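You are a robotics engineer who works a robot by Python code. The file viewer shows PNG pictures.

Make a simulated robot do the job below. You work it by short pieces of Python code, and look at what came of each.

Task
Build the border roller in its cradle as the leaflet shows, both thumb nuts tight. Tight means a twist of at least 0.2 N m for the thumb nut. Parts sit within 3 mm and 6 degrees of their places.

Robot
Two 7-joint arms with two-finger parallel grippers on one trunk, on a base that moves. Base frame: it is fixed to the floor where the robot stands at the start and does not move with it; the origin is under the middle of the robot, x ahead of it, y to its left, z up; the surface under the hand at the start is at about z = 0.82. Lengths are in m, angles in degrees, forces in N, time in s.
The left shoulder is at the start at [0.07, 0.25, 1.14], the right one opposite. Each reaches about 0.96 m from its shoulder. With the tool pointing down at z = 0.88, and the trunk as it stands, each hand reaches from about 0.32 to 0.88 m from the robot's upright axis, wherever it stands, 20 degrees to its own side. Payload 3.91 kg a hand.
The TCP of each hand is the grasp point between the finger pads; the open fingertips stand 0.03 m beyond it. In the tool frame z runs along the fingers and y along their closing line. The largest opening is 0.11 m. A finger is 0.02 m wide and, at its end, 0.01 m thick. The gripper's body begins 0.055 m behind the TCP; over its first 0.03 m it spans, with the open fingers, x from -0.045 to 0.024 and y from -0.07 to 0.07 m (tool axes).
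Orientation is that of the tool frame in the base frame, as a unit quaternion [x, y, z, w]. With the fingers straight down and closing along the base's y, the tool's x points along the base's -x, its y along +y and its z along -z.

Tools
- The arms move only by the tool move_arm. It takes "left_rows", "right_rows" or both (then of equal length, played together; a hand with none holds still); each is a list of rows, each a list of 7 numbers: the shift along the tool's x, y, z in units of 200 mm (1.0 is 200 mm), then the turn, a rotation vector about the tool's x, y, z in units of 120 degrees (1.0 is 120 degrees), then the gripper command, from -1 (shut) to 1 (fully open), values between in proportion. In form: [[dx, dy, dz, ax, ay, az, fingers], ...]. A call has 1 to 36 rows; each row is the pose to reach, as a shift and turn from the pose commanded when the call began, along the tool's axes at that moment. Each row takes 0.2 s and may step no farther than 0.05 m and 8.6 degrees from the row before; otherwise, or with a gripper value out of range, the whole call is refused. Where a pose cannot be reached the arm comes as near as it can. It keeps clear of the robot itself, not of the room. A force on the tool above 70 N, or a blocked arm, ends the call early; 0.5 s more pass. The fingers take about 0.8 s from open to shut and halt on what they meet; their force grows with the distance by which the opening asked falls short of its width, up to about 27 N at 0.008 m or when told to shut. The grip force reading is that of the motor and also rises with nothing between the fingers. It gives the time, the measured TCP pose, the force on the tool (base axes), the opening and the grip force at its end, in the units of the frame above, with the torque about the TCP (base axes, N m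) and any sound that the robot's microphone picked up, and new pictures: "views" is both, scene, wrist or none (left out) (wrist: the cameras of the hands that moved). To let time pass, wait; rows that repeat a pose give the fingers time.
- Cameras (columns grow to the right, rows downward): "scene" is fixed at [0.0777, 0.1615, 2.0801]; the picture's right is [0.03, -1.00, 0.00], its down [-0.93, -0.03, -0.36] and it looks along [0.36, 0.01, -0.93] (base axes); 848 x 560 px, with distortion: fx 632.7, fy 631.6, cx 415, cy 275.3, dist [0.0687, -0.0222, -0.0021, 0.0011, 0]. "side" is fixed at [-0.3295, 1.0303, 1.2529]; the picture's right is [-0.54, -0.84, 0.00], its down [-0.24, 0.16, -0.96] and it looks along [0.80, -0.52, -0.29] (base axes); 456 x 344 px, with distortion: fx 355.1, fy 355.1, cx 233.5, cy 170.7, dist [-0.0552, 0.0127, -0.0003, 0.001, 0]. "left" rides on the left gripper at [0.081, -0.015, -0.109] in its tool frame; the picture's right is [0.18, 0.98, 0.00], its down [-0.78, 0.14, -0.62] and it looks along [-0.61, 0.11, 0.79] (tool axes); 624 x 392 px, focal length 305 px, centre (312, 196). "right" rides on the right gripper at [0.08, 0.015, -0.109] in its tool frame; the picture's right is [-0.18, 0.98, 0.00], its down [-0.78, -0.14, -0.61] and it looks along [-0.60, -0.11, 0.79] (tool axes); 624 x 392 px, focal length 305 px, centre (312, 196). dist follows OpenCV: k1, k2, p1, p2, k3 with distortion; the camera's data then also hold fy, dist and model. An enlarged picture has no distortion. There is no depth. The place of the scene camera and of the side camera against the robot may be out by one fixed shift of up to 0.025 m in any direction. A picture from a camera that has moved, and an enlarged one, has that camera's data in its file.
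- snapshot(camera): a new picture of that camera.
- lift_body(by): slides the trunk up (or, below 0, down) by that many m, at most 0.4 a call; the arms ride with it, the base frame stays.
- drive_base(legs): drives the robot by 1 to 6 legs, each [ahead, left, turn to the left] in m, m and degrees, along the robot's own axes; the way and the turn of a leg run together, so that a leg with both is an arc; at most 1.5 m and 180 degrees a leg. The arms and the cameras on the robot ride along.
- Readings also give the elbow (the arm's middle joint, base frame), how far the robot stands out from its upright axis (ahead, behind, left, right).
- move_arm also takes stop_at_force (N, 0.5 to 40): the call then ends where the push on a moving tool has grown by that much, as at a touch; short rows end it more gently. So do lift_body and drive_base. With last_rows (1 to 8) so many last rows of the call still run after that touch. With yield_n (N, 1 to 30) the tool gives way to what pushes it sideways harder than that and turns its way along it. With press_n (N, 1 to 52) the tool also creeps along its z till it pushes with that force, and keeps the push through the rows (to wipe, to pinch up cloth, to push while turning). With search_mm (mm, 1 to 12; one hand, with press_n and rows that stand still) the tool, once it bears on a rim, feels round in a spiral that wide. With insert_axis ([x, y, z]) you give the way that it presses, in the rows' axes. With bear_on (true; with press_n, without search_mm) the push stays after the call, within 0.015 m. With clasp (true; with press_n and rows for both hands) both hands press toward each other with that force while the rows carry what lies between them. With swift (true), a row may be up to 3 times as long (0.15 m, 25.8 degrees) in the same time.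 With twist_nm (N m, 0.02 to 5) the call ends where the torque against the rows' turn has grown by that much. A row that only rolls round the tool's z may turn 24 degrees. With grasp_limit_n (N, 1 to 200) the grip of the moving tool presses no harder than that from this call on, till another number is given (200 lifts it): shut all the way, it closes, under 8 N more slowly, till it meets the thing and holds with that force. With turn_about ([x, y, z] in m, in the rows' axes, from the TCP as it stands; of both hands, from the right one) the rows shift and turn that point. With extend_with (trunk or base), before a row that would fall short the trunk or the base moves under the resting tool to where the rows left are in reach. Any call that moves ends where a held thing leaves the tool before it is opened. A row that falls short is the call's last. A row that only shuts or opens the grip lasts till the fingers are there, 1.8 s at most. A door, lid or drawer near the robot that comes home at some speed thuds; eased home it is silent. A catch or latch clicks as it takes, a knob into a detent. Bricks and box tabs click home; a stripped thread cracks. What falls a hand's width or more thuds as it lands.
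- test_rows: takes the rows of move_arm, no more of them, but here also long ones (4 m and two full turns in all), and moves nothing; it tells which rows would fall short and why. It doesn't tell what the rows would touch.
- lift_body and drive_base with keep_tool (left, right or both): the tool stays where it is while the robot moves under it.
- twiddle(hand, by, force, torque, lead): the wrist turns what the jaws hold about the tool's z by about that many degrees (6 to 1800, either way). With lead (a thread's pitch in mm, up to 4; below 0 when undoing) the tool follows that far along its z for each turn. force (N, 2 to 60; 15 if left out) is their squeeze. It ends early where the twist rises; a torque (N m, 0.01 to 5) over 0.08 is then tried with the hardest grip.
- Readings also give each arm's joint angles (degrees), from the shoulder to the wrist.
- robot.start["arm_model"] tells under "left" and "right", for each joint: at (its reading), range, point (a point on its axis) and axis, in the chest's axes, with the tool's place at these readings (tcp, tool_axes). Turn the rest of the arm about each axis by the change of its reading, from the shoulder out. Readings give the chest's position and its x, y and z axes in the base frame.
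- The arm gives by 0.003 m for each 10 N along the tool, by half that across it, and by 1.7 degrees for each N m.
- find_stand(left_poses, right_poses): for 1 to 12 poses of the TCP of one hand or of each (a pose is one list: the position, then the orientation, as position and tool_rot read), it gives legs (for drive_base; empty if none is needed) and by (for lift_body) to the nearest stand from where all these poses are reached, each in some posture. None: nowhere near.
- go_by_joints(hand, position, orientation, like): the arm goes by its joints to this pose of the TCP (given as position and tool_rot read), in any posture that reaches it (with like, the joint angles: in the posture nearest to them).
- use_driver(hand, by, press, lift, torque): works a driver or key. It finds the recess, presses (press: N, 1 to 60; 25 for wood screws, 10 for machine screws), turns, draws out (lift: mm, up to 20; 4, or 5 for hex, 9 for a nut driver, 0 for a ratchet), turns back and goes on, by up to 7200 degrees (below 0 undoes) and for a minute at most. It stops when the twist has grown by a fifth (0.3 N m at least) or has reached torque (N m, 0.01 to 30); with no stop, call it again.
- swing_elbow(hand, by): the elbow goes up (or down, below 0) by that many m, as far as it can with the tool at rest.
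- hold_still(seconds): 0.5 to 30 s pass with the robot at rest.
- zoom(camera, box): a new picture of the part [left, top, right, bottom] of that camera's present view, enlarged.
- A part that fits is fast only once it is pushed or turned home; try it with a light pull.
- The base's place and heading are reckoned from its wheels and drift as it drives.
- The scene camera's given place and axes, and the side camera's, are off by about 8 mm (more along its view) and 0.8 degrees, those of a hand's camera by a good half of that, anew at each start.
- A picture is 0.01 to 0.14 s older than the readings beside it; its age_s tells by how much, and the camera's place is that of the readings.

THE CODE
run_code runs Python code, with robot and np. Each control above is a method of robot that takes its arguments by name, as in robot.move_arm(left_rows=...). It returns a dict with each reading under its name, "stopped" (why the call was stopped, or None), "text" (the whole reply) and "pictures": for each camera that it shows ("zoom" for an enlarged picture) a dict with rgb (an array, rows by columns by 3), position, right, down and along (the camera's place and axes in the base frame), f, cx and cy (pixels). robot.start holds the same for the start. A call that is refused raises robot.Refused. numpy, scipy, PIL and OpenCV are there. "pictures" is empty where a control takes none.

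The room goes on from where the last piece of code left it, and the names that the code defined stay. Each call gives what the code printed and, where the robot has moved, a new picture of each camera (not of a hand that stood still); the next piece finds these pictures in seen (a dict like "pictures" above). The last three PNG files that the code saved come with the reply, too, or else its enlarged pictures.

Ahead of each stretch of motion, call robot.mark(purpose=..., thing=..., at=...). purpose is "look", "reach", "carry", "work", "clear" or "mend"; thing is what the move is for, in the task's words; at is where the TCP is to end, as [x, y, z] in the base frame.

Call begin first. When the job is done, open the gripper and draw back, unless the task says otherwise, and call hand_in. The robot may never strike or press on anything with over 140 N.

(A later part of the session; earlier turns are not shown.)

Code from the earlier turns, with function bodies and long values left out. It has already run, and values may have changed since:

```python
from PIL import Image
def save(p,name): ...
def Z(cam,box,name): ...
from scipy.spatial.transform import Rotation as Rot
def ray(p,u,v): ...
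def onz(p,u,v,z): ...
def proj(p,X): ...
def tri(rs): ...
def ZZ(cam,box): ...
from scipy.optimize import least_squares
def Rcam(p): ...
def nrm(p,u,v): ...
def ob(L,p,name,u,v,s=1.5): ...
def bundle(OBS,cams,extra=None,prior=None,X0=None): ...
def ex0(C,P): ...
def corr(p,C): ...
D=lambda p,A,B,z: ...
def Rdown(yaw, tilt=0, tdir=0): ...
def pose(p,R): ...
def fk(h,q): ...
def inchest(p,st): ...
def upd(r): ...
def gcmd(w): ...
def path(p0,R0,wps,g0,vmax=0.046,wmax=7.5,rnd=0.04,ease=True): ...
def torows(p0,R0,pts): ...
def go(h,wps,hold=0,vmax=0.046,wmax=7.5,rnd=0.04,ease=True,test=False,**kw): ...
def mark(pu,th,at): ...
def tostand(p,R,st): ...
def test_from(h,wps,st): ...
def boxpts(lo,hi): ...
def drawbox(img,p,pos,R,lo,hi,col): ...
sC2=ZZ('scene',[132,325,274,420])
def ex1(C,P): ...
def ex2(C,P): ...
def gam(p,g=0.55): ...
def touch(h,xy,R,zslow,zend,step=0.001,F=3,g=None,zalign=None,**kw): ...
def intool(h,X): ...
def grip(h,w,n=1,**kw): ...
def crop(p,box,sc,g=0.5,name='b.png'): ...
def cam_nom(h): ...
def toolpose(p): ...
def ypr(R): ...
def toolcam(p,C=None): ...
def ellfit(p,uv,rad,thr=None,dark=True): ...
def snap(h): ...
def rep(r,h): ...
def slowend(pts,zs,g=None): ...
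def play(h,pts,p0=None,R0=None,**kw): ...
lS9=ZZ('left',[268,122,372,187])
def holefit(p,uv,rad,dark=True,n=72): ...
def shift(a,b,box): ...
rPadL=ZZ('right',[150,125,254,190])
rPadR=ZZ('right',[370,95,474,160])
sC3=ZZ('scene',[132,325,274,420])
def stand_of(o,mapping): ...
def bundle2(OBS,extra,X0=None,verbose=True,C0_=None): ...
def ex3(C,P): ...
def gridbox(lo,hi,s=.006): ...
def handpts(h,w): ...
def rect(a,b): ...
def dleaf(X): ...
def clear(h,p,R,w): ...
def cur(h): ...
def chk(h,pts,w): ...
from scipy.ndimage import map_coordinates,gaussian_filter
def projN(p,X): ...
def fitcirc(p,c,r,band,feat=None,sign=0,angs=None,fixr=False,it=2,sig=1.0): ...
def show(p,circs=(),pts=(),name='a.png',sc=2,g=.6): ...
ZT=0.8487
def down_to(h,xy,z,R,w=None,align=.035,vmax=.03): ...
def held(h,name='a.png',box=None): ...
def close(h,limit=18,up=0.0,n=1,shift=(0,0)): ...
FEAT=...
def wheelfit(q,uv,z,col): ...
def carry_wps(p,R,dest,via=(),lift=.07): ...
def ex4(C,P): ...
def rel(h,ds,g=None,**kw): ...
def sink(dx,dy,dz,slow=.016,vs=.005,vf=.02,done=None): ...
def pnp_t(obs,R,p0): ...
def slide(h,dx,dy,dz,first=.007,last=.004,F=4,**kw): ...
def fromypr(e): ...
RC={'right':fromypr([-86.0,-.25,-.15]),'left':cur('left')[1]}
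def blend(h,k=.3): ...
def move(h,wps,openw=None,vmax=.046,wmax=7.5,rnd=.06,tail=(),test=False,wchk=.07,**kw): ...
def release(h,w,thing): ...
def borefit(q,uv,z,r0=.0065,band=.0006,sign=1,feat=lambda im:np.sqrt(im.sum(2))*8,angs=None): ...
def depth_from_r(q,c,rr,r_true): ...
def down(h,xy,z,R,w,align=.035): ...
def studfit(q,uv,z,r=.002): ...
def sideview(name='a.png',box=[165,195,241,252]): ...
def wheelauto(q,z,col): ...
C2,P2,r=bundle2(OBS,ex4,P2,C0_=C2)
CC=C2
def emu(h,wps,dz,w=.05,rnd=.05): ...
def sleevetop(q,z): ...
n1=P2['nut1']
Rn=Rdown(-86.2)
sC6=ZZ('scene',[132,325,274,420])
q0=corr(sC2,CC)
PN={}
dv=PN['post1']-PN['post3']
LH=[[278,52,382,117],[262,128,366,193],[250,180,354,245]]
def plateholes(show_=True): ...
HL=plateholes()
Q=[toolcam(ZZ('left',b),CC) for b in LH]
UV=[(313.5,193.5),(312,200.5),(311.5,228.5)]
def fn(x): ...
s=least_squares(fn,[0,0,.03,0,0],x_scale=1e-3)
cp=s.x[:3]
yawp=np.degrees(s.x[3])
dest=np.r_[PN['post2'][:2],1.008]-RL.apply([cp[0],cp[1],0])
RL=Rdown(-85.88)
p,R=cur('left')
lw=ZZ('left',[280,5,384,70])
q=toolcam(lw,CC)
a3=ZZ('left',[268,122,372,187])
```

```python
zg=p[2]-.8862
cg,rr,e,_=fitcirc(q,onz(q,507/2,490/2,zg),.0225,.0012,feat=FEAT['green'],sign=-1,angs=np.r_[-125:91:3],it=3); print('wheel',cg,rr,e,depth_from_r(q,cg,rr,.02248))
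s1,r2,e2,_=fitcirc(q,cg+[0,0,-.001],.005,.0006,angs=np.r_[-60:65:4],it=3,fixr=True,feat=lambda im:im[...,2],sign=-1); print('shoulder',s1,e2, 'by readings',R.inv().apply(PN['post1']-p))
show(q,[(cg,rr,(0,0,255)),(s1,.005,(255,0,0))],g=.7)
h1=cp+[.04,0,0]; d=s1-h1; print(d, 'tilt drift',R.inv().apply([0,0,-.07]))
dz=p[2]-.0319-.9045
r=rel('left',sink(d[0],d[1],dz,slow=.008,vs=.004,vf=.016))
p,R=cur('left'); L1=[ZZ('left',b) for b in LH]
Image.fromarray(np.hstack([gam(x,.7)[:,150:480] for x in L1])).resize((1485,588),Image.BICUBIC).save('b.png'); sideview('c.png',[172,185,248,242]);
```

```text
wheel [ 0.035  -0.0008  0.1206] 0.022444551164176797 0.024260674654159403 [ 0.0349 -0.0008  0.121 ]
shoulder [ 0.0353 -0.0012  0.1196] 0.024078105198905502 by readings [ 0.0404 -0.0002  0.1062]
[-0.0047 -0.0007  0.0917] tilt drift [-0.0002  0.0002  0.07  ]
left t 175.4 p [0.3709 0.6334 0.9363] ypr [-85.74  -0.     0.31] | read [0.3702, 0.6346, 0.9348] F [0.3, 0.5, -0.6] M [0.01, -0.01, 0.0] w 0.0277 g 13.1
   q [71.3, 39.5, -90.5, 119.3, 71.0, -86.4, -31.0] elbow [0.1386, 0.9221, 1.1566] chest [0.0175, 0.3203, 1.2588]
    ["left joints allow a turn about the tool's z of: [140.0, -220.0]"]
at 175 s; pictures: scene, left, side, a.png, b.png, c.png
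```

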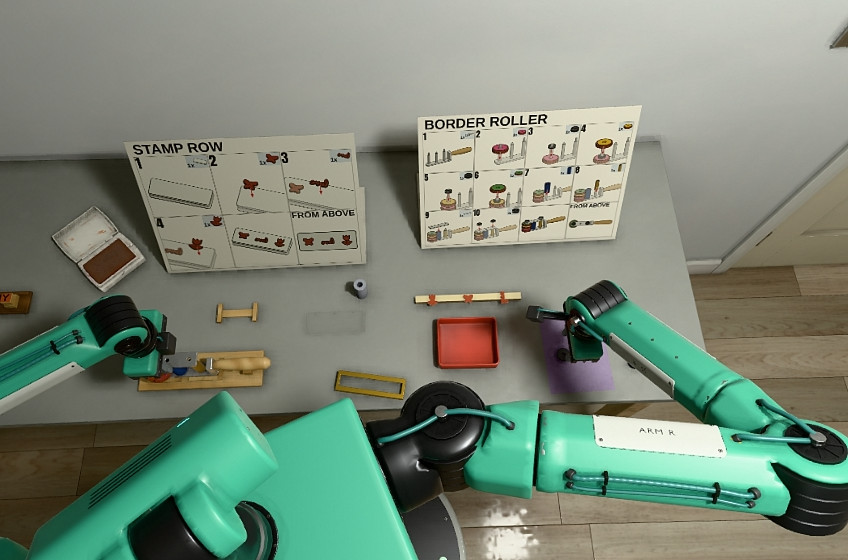

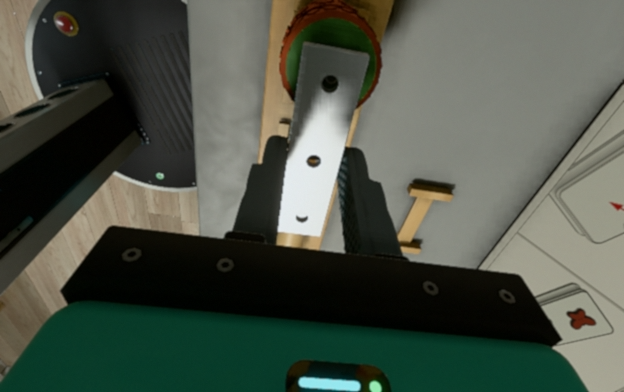

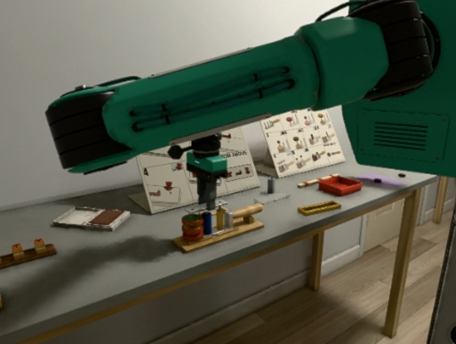

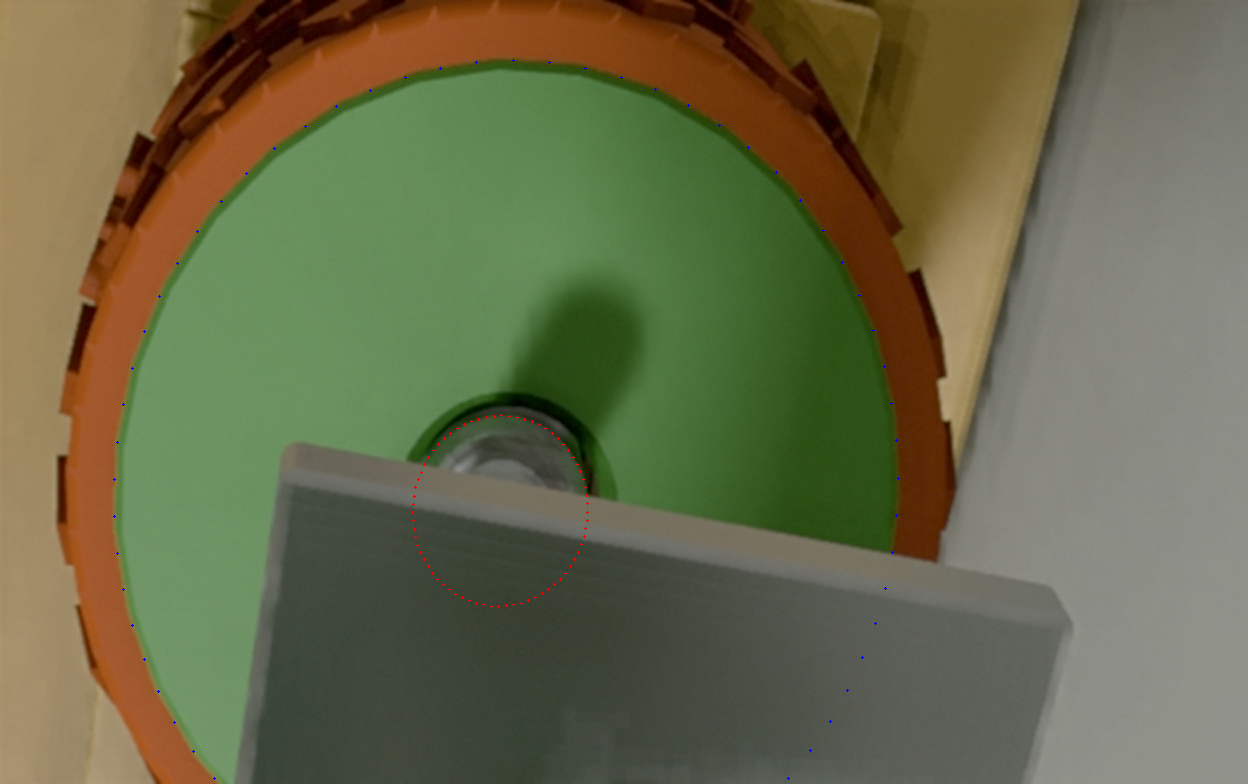

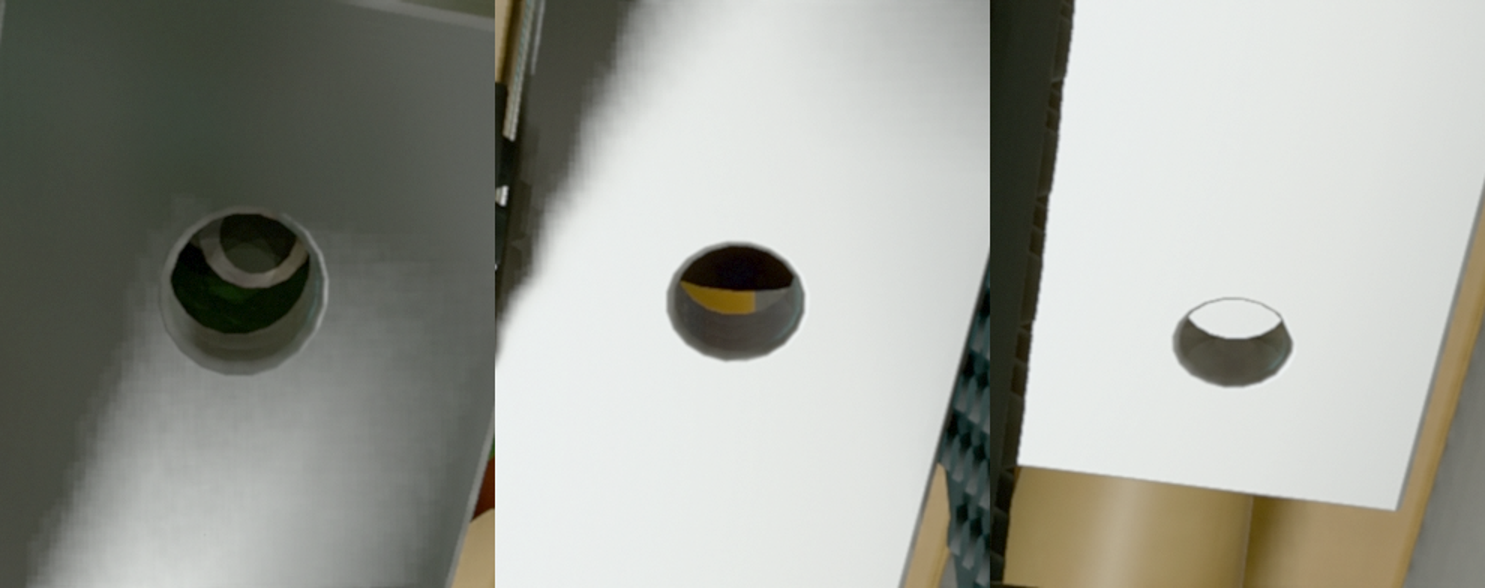

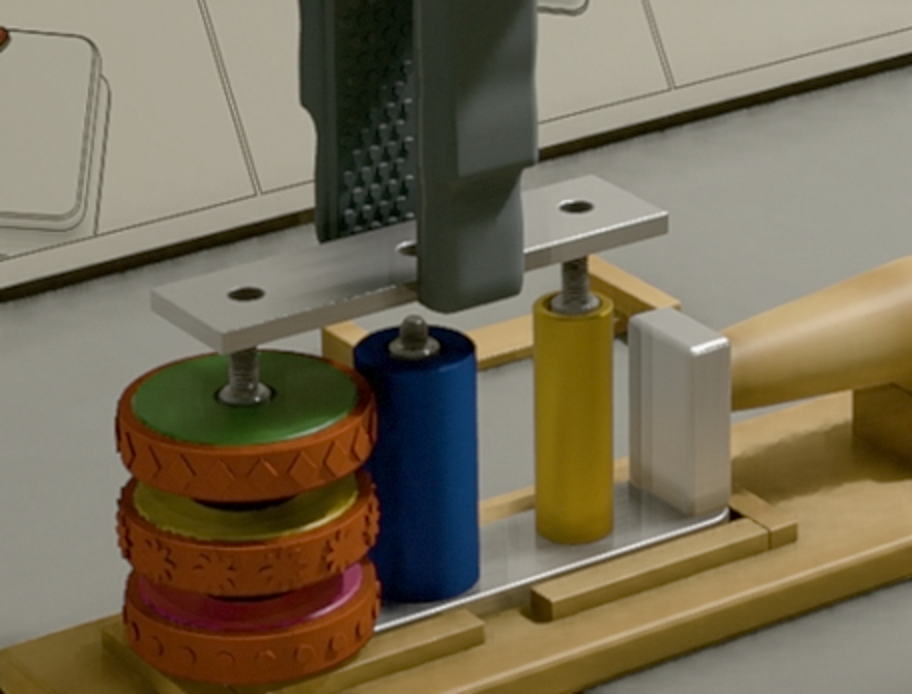

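```python
q=toolcam(L1[0],CC)
for z in(.0355,.0368): print(z,onz(q,257/1.5+150,238/1.5,z)-h1)
cg,rr,e,_=fitcirc(toolcam(ZZ('left',[270,0,395,112]),CC),[.0405,0,p[2]-.8862],.0225,.0015,feat=FEAT['green'],sign=-1,angs=np.r_[-130:-40:3,-38:38:3,42:125:3],it=3); print(cg,rr,e)
sC7=ZZ('scene',[132,325,274,420]); Image.fromarray(sC7['rgb'][100:380,100:560]).resize((1380,840),Image.BICUBIC).save('a.png')
q=corr(sC7,CC); q0=corr(sC6,CC)
for z in(.9087,.9097): print(z,(proj(q0,np.r_[onz(q0,345.8,207.3,.9007)[:2],z])-[100,100])*3)
```

```text
0.0355 [0.0004 0.001  0.0076]
0.0368 [-0.      0.0012  0.0089]
[0.0402 0.0008 0.0501] 0.022403877590002792 0.03133555240758227
0.9087 [712.3687 302.2244]
0.9097 [709.218  299.7478]
at 175 s; pictures: a.png
```

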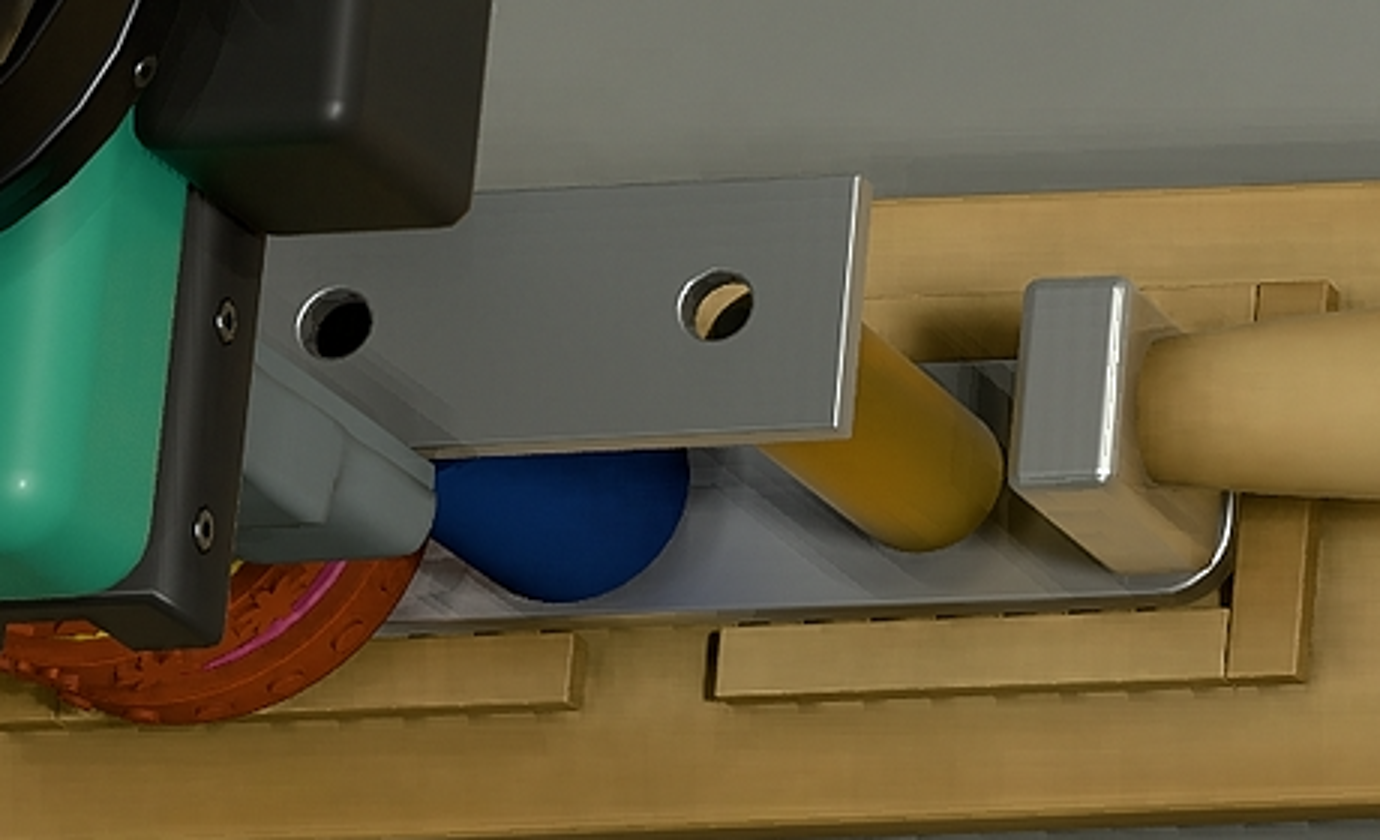

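```python
mark('work','top plate of the border roller',(p[0],p[1],.919))
zs=[.001,.0025,.004,.005,.006,.007,.008,.0095,.011,.0125,.014,.015,.016,.017,.018,.019,.020,.021]
rows=[[.0004/.2,.00075/.2,z/.2,0,0,.5/120,-1] for z in zs]
r=upd(robot.move_arm(left_rows=rows,stop_at_force=4)); rep(r,'left')
L1=[ZZ('left',b) for b in LH]
Image.fromarray(np.hstack([gam(x,.7)[:,150:480] for x in L1])).resize((1485,588),Image.BICUBIC).save('b.png'); sideview('c.png',[172,185,248,242]);
```

```text
left t 178.9 p [0.3728 0.6343 0.9212] ypr [-86.36   0.03   0.31] | read [0.3717, 0.6352, 0.9199] F [-0.3, 0.2, 0.0] M [0.02, 0.04, -0.05] w 0.0277 g 13.4
   q [70.1, 39.2, -91.3, 118.0, 69.5, -85.3, -32.1] elbow [0.1405, 0.9212, 1.1485] chest [0.0174, 0.3203, 1.2588]
    ["left joints allow a turn about the tool's z of: [140.0, -220.0]", "stopped in row 15 (left hand): the force on the tool changed by as much as was asked; the commanded pose now lies on the row's line, as far along as the tool got"]
at 179 s; pictures: scene, left, side, b.png, c.png
```

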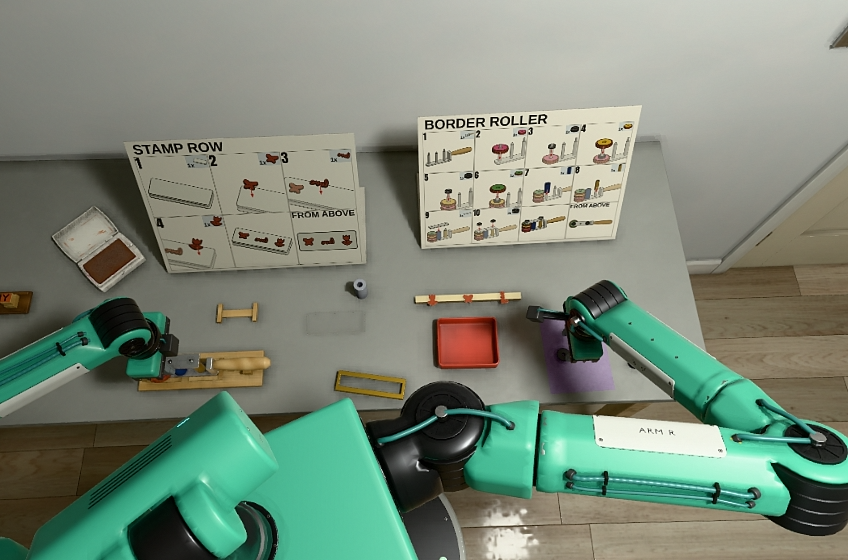

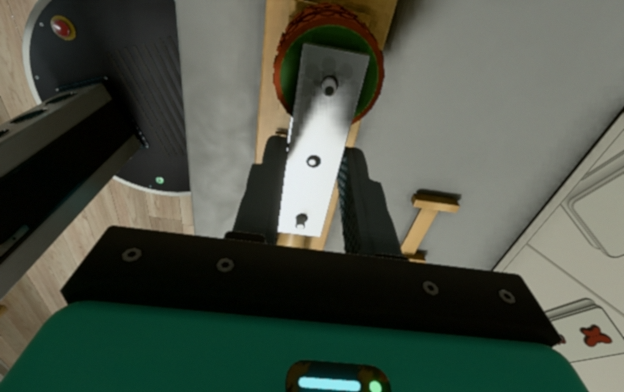

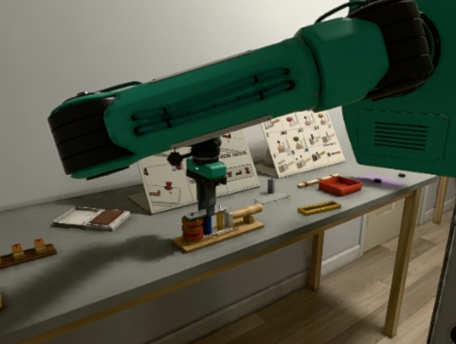

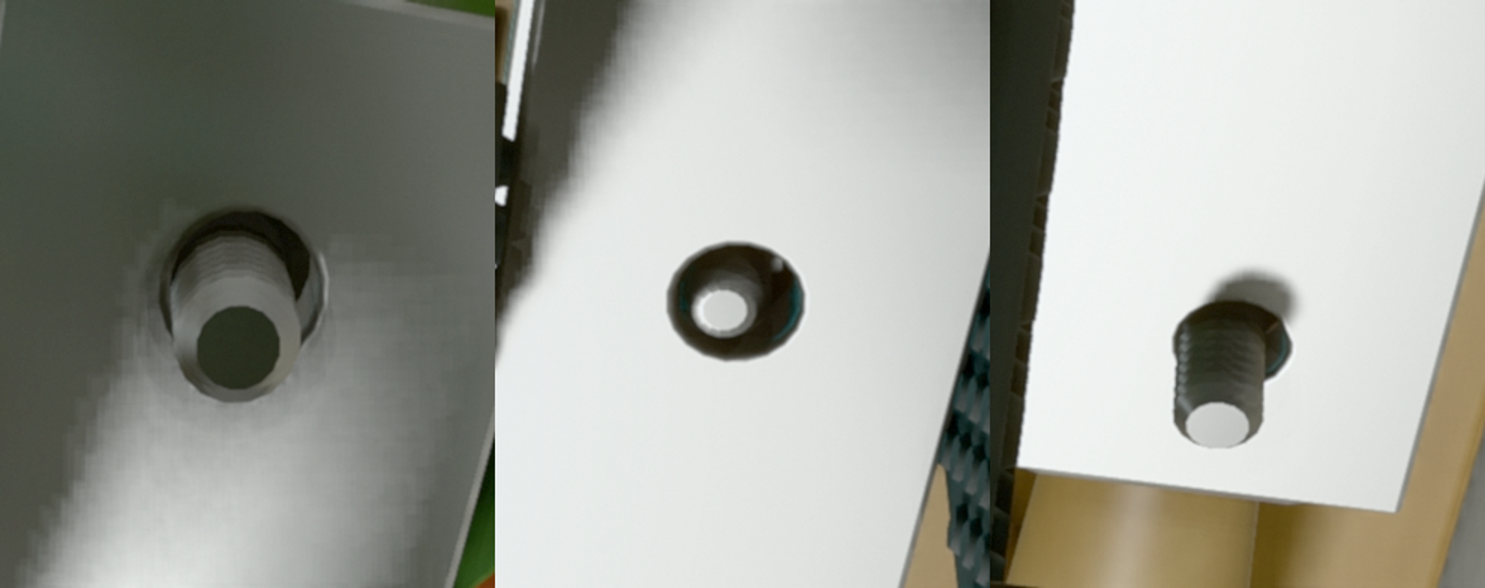

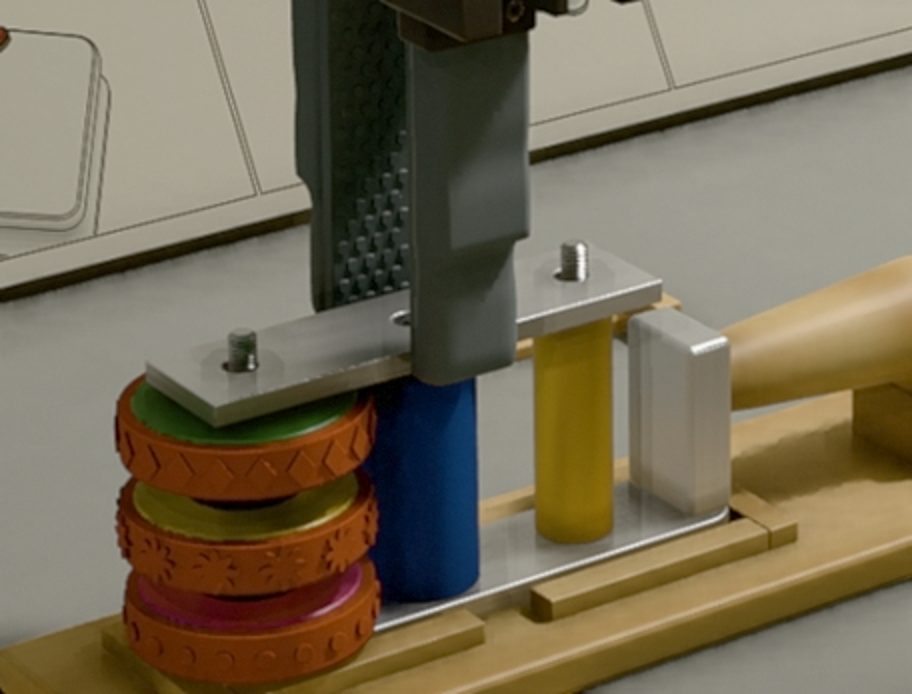

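```python
release('left',.04,'top plate of the border roller')
RC['left']=fromypr([-86.35,.05,.2])
p,R=cur('left'); mark('clear','top plate of the border roller',(.39,.94,1.03))
r=move('left',[(np.r_[p[:2],1.0],None,.045),((.39,.94,1.03),None,.05)],rnd=.04,wchk=.05)
sideview('b.png',[172,185,248,242]);
sC8=ZZ('scene',[132,325,274,420]); print('cradle',shift(sC3,sC8,(600,300,790,380))); Image.fromarray(sC8['rgb'][100:420,20:560]).resize((1620,960),Image.BICUBIC).save('a.png')
uv=proj(corr(snap('right'),CC),n1); rm1=ZZ('right',[int(v) for v in(uv[0]-52,uv[1]-35,uv[0]+52,uv[1]+30)]); q=corr(rm1,CC)
show(q,[(n1,.004,(0,255,0))],g=.5,name='c.png')
```

```text
open 0.0393 [1.2, -0.2, -0.5] None
11 every row is in reach leaflets [0.5211 0.1981]
left t 182.3 p [0.3851 0.9388 1.0303] ypr [-86.63  -0.03   0.25] | read [0.3839, 0.9405, 1.0282] F [0.2, -0.4, -0.3] M [0.0, -0.01, 0.01] w 0.0501 g 0.1
   q [79.6, 60.2, -81.8, 94.8, 84.5, -89.5, -78.1] elbow [0.0115, 0.9716, 1.2265] chest [0.0179, 0.3201, 1.2589]
    ["left joints allow a turn about the tool's z of: [90.0, -250.0]"]
cradle [-0.02  0.03  1.  ]
at 182 s; pictures: scene, left, side, b.png, a.png, c.png
```

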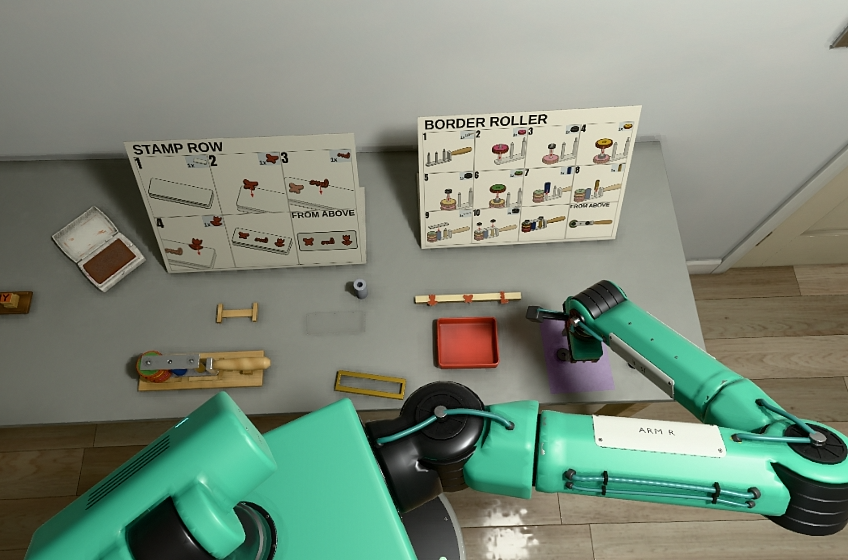

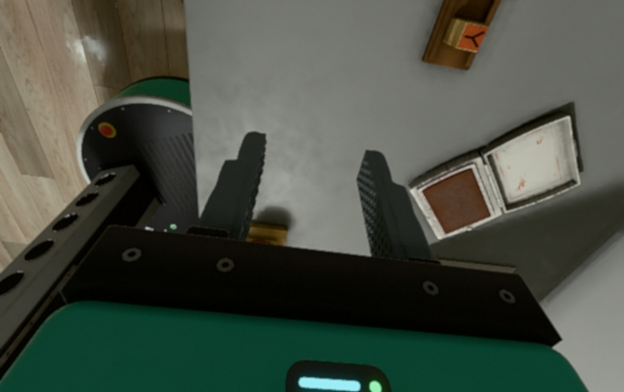

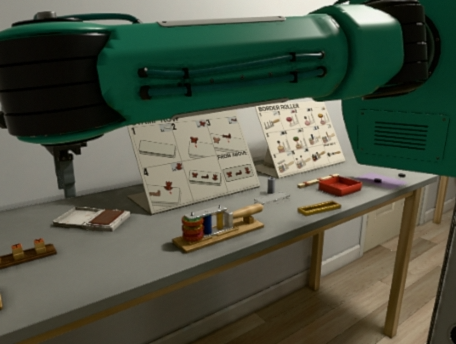

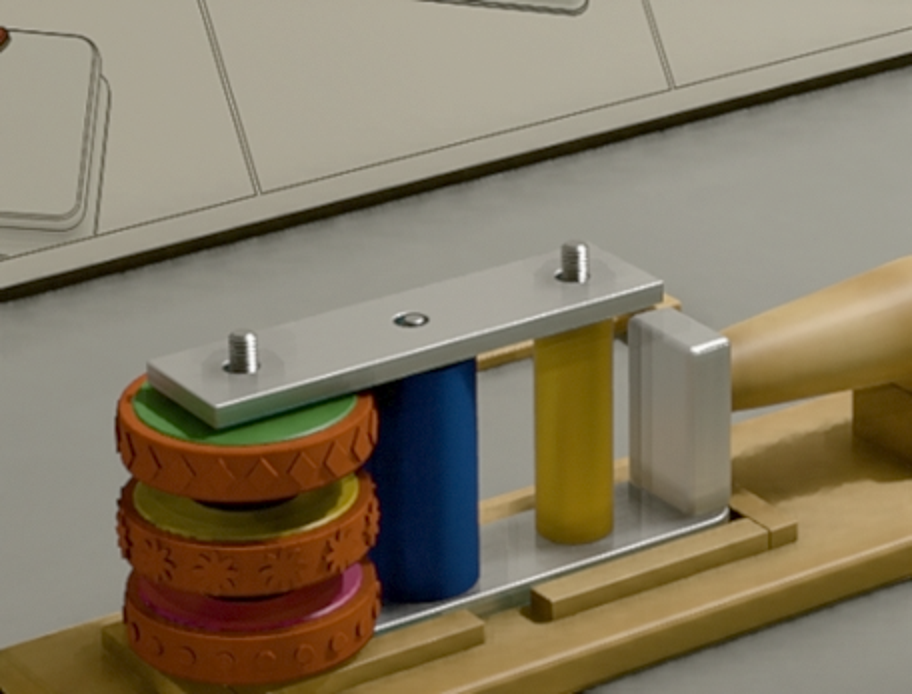

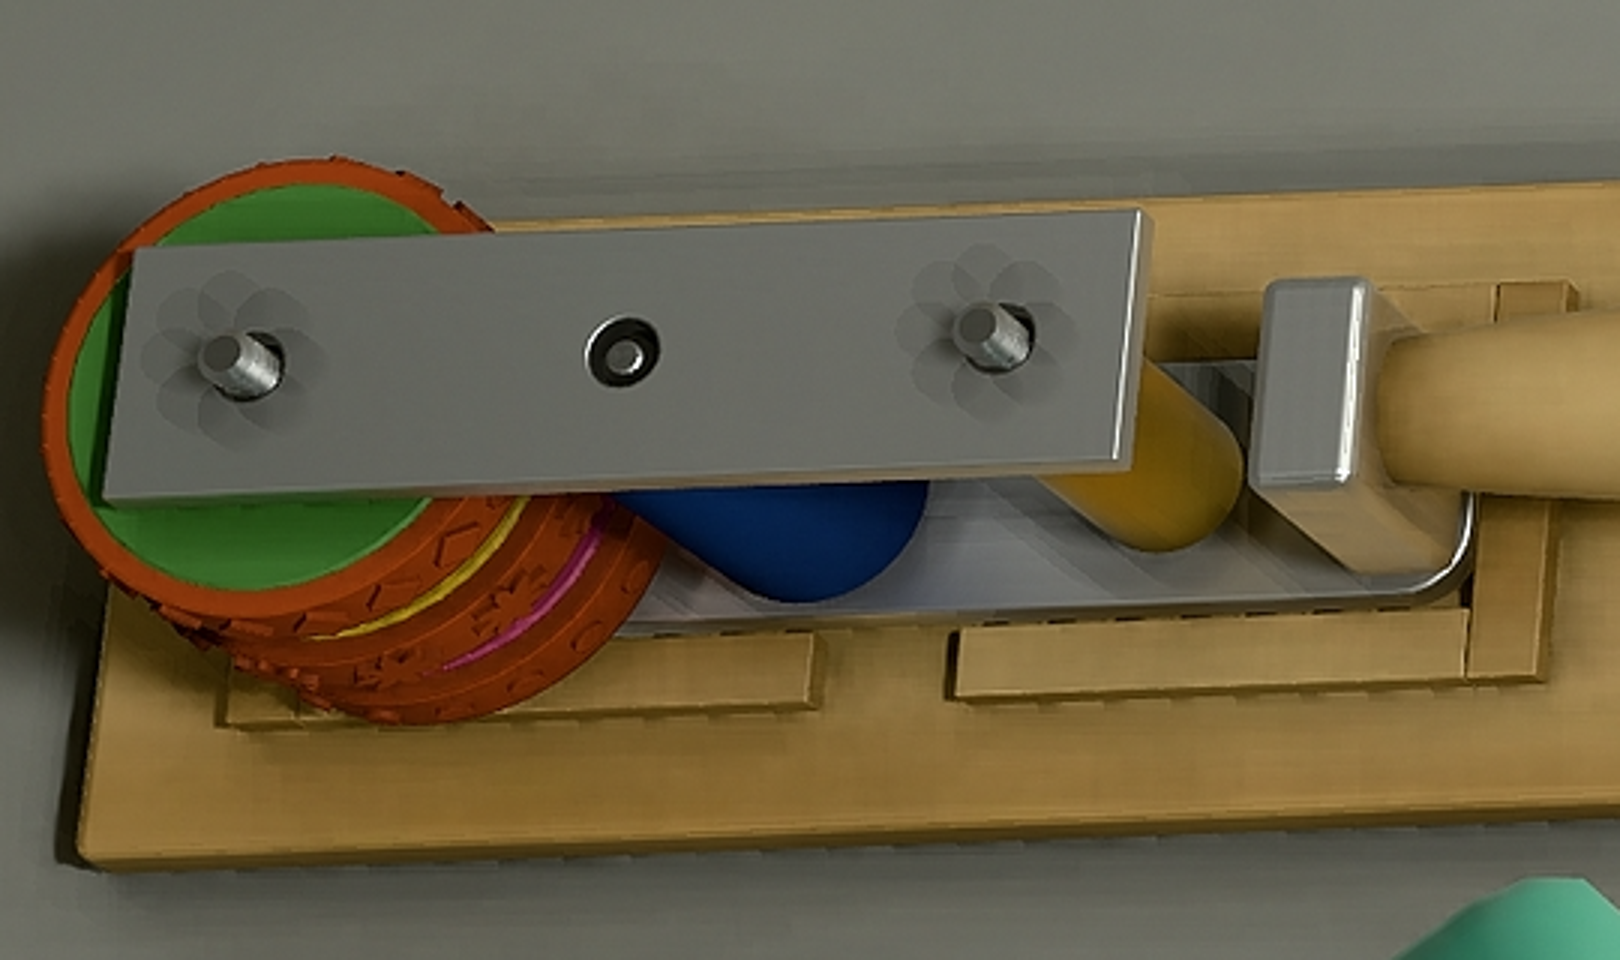

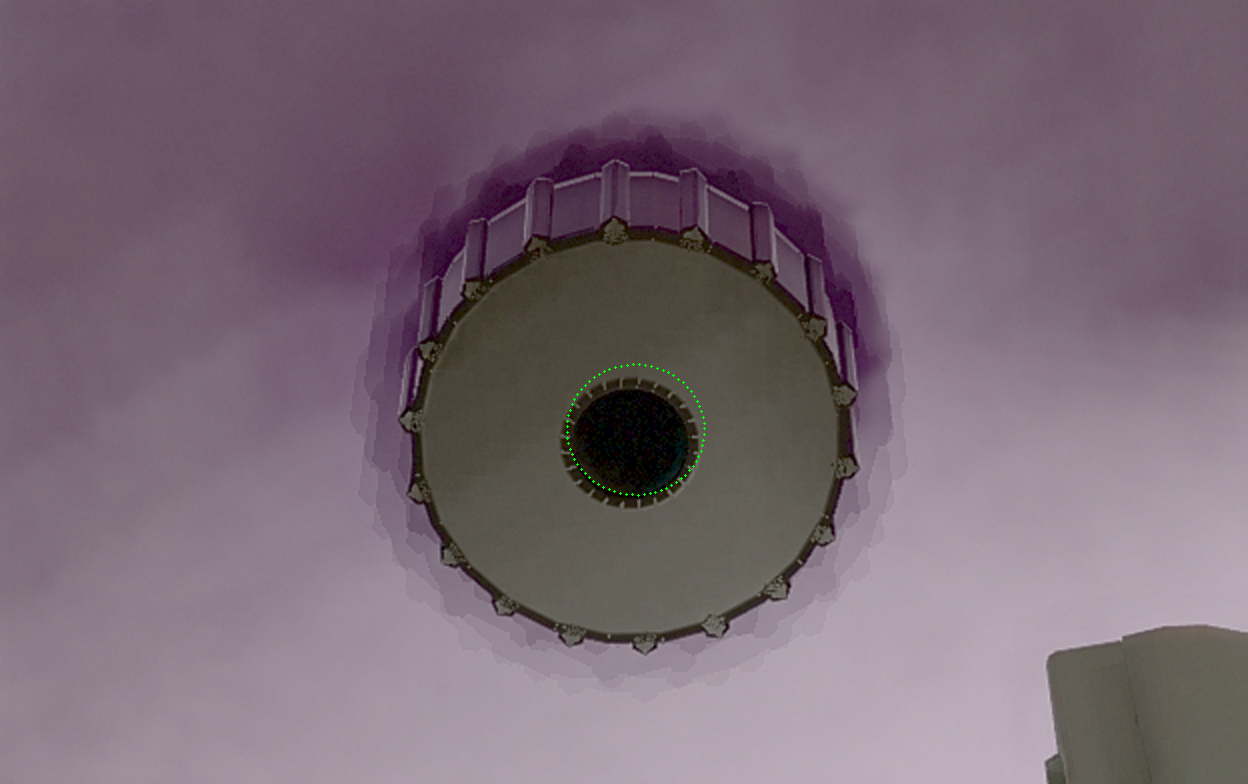

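```python
for nm,(a,b) in dict(front=((321,201),(237,174)),back=((399,366),(233,366))).items():
    rs=[]
    for pic,uv,y in((rPadL,a,-.0553),(rPadR,b,.0553)):
        o,dd=ray(toolcam(pic,CC),*uv); rs.append((o-[0,y,0],dd))
    print(nm,tri(rs))
A_=Image.fromarray(gam(rPadL,.6)).crop((270,180,430,392)).resize((640,848),Image.BICUBIC); B_=Image.fromarray(gam(rPadR,.6)).crop((200,180-20,360,392-20+20)).resize((640,928),Image.BICUBIC)
im=Image.new('RGB',(1280,928)); im.paste(A_,(0,0)); im.paste(B_,(640,0)); im.save('a.png')
```

```text
front (array([ 0.0099, -0.0009,  0.0277]), [2.4467865929911764e-05, 2.446786592990544e-05])
back (array([-0.0093, -0.001 ,  0.028 ]), [6.91631110387953e-05, 6.916311103880955e-05])
at 182 s; pictures: a.png
```

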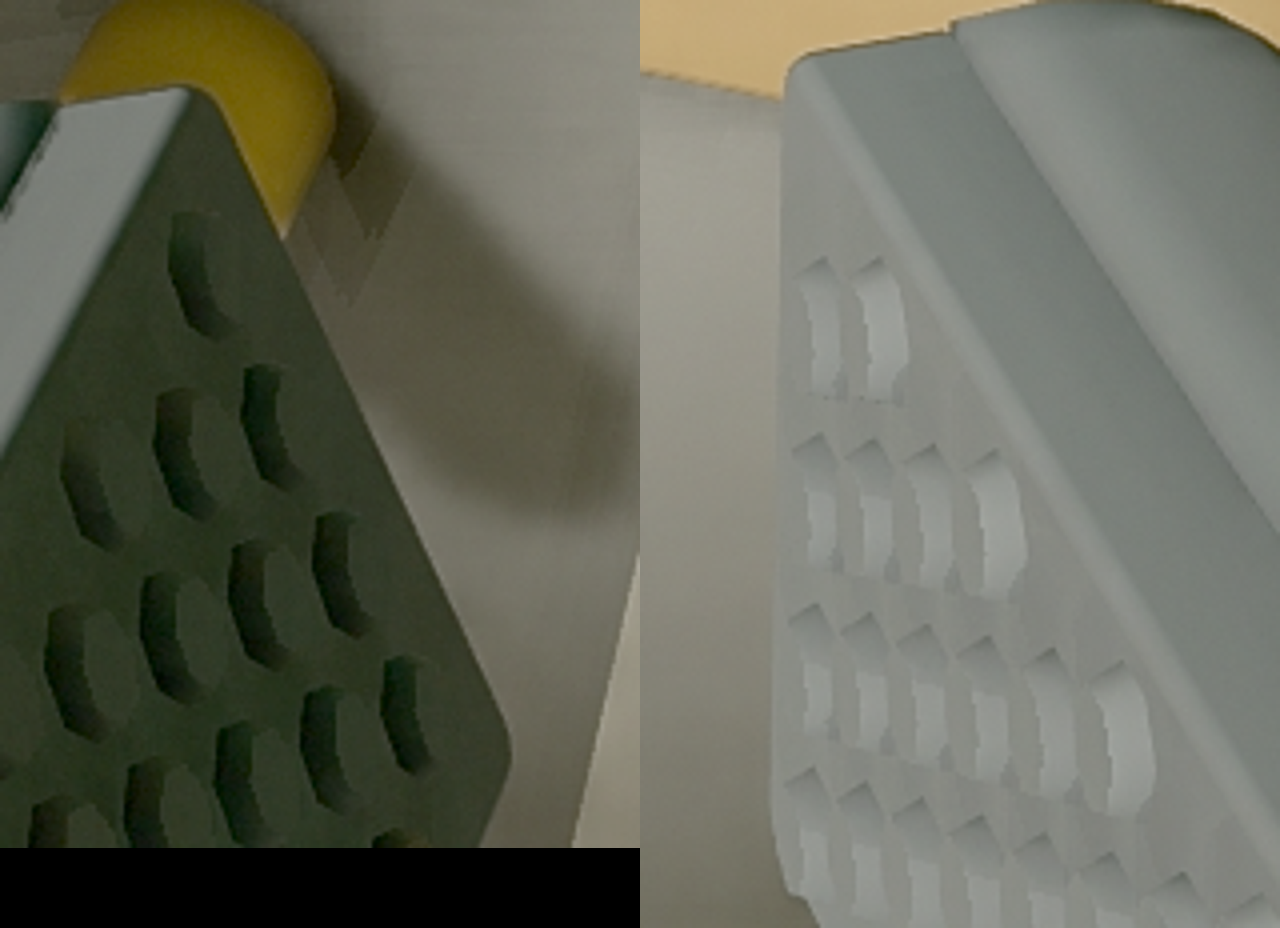

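```python
AX=np.array([.0003,-.0012,0])
c=onz(corr(rm1,CC),630/2-.25,442/2-.25,.830); print(c)
mark('reach','first thumb nut',np.r_[c[:2],.851])
r=down('right',c,ZT+.0025,Rn,.037)
NB=[255,125,359,190]
rm2=ZZ('right',NB); q=toolcam(rm2,CC); p,R=cur('right')
show(q,[(AX+[0,0,p[2]-.830],.004,(0,255,0))],g=.5)
```

```text
[ 0.4221 -0.123   0.83  ]
5 every row is in reach leaflets [0.2084 0.3616]
right t 183.6 p [ 0.4232 -0.1237  0.8505] ypr [-86.02  -0.    -0.24] | read [0.4217, -0.1251, 0.852] F [0.6, -0.9, 0.4] M [-0.02, 0.01, -0.02] w 0.0366 g 0.1
   q [74.5, 117.8, -122.3, 122.6, -112.5, 48.0, -56.6] elbow [0.1953, -0.2731, 1.296] chest [0.0182, 0.3202, 1.2589]
    ["right joints allow a turn about the tool's z of: [250.0, -120.0]"]
at 184 s; pictures: scene, right, side, a.png
```

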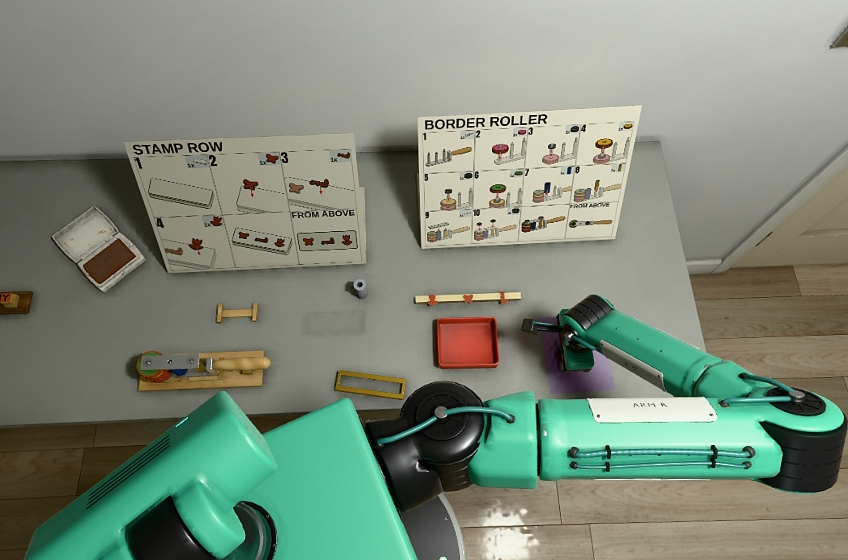

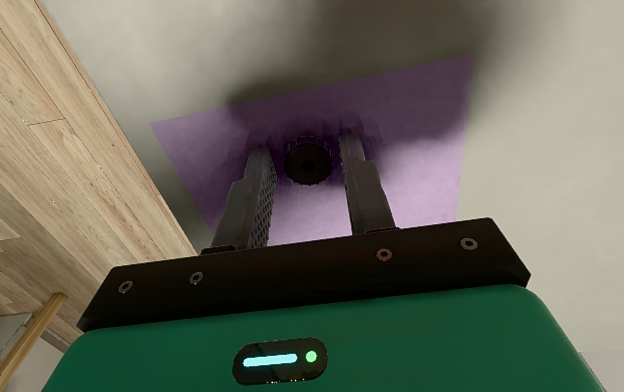

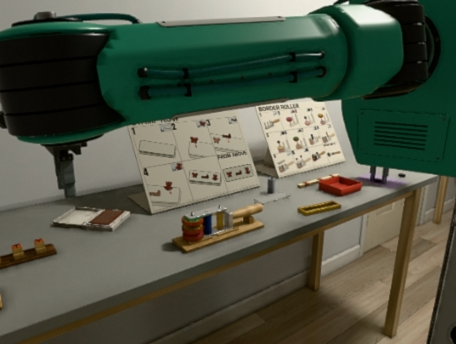

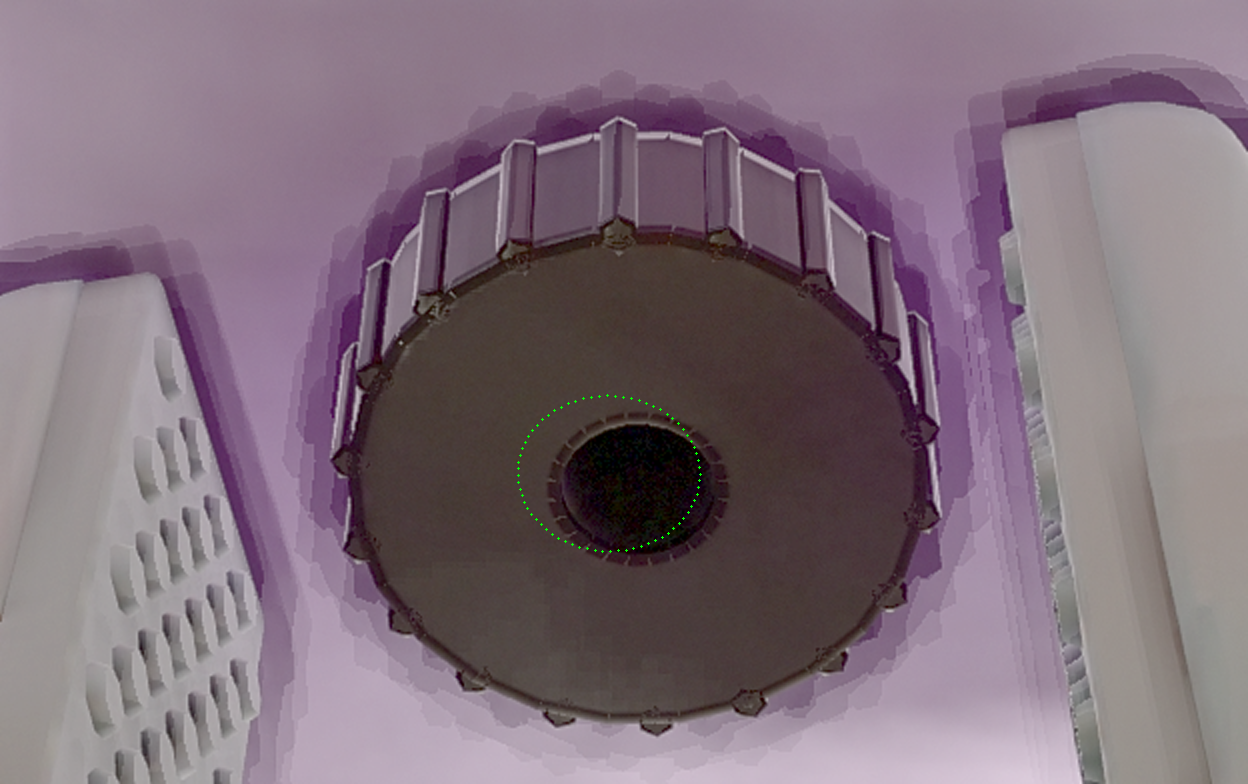

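```python
for zt in(.031,.032):
    b=onz(q,620/2,118/2,zt); o,dd=ray(q,619/2,217/2); t=o+dd*(b[0]-o[0])/dd[0]; cn=onz(q,638/2-.25,488/2-.25,t[2])
    print(zt,b,t,'thick',zt-t[2],'centre',cn,'rib r',np.linalg.norm((t-cn)[:2]))
cn=onz(q,638/2-.25,488/2-.25,.0215); d=cn-AX; print(d)
r=close('right',16,shift=(d[0],d[1]))
rm3=ZZ('right',NB); q=toolcam(rm3,CC); p,R=cur('right')
show(q,[(AX+[0,0,.0215],.004,(0,255,0))],g=.5)
```

```text
0.031 [0.0119 0.0015 0.031 ] [0.0119 0.0015 0.0218] thick 0.009203406052050264 centre [-0.0014 -0.0002  0.0218] rib r 0.013448920655697381
0.032 [0.0114 0.0014 0.032 ] [0.0114 0.0014 0.0227] thick 0.00926570360005445 centre [-0.002  -0.0003  0.0227] rib r 0.01353995595017582
[-0.0016  0.001   0.0215]
right t 184.7 p [ 0.4232 -0.124   0.8507] ypr [-86.02   0.06  -0.2 ] | read [0.4214, -0.125, 0.8511] F [0.1, 0.0, -0.2] M [0.0, 0.01, 0.01] w 0.0254 g 15.3
   q [74.4, 117.8, -122.1, 122.5, -112.1, 48.0, -56.9] elbow [0.1953, -0.2745, 1.2956] chest [0.0181, 0.3202, 1.2589]
    ["right joints allow a turn about the tool's z of: [250.0, -120.0]"]
at 185 s; pictures: scene, right, side, a.png
```

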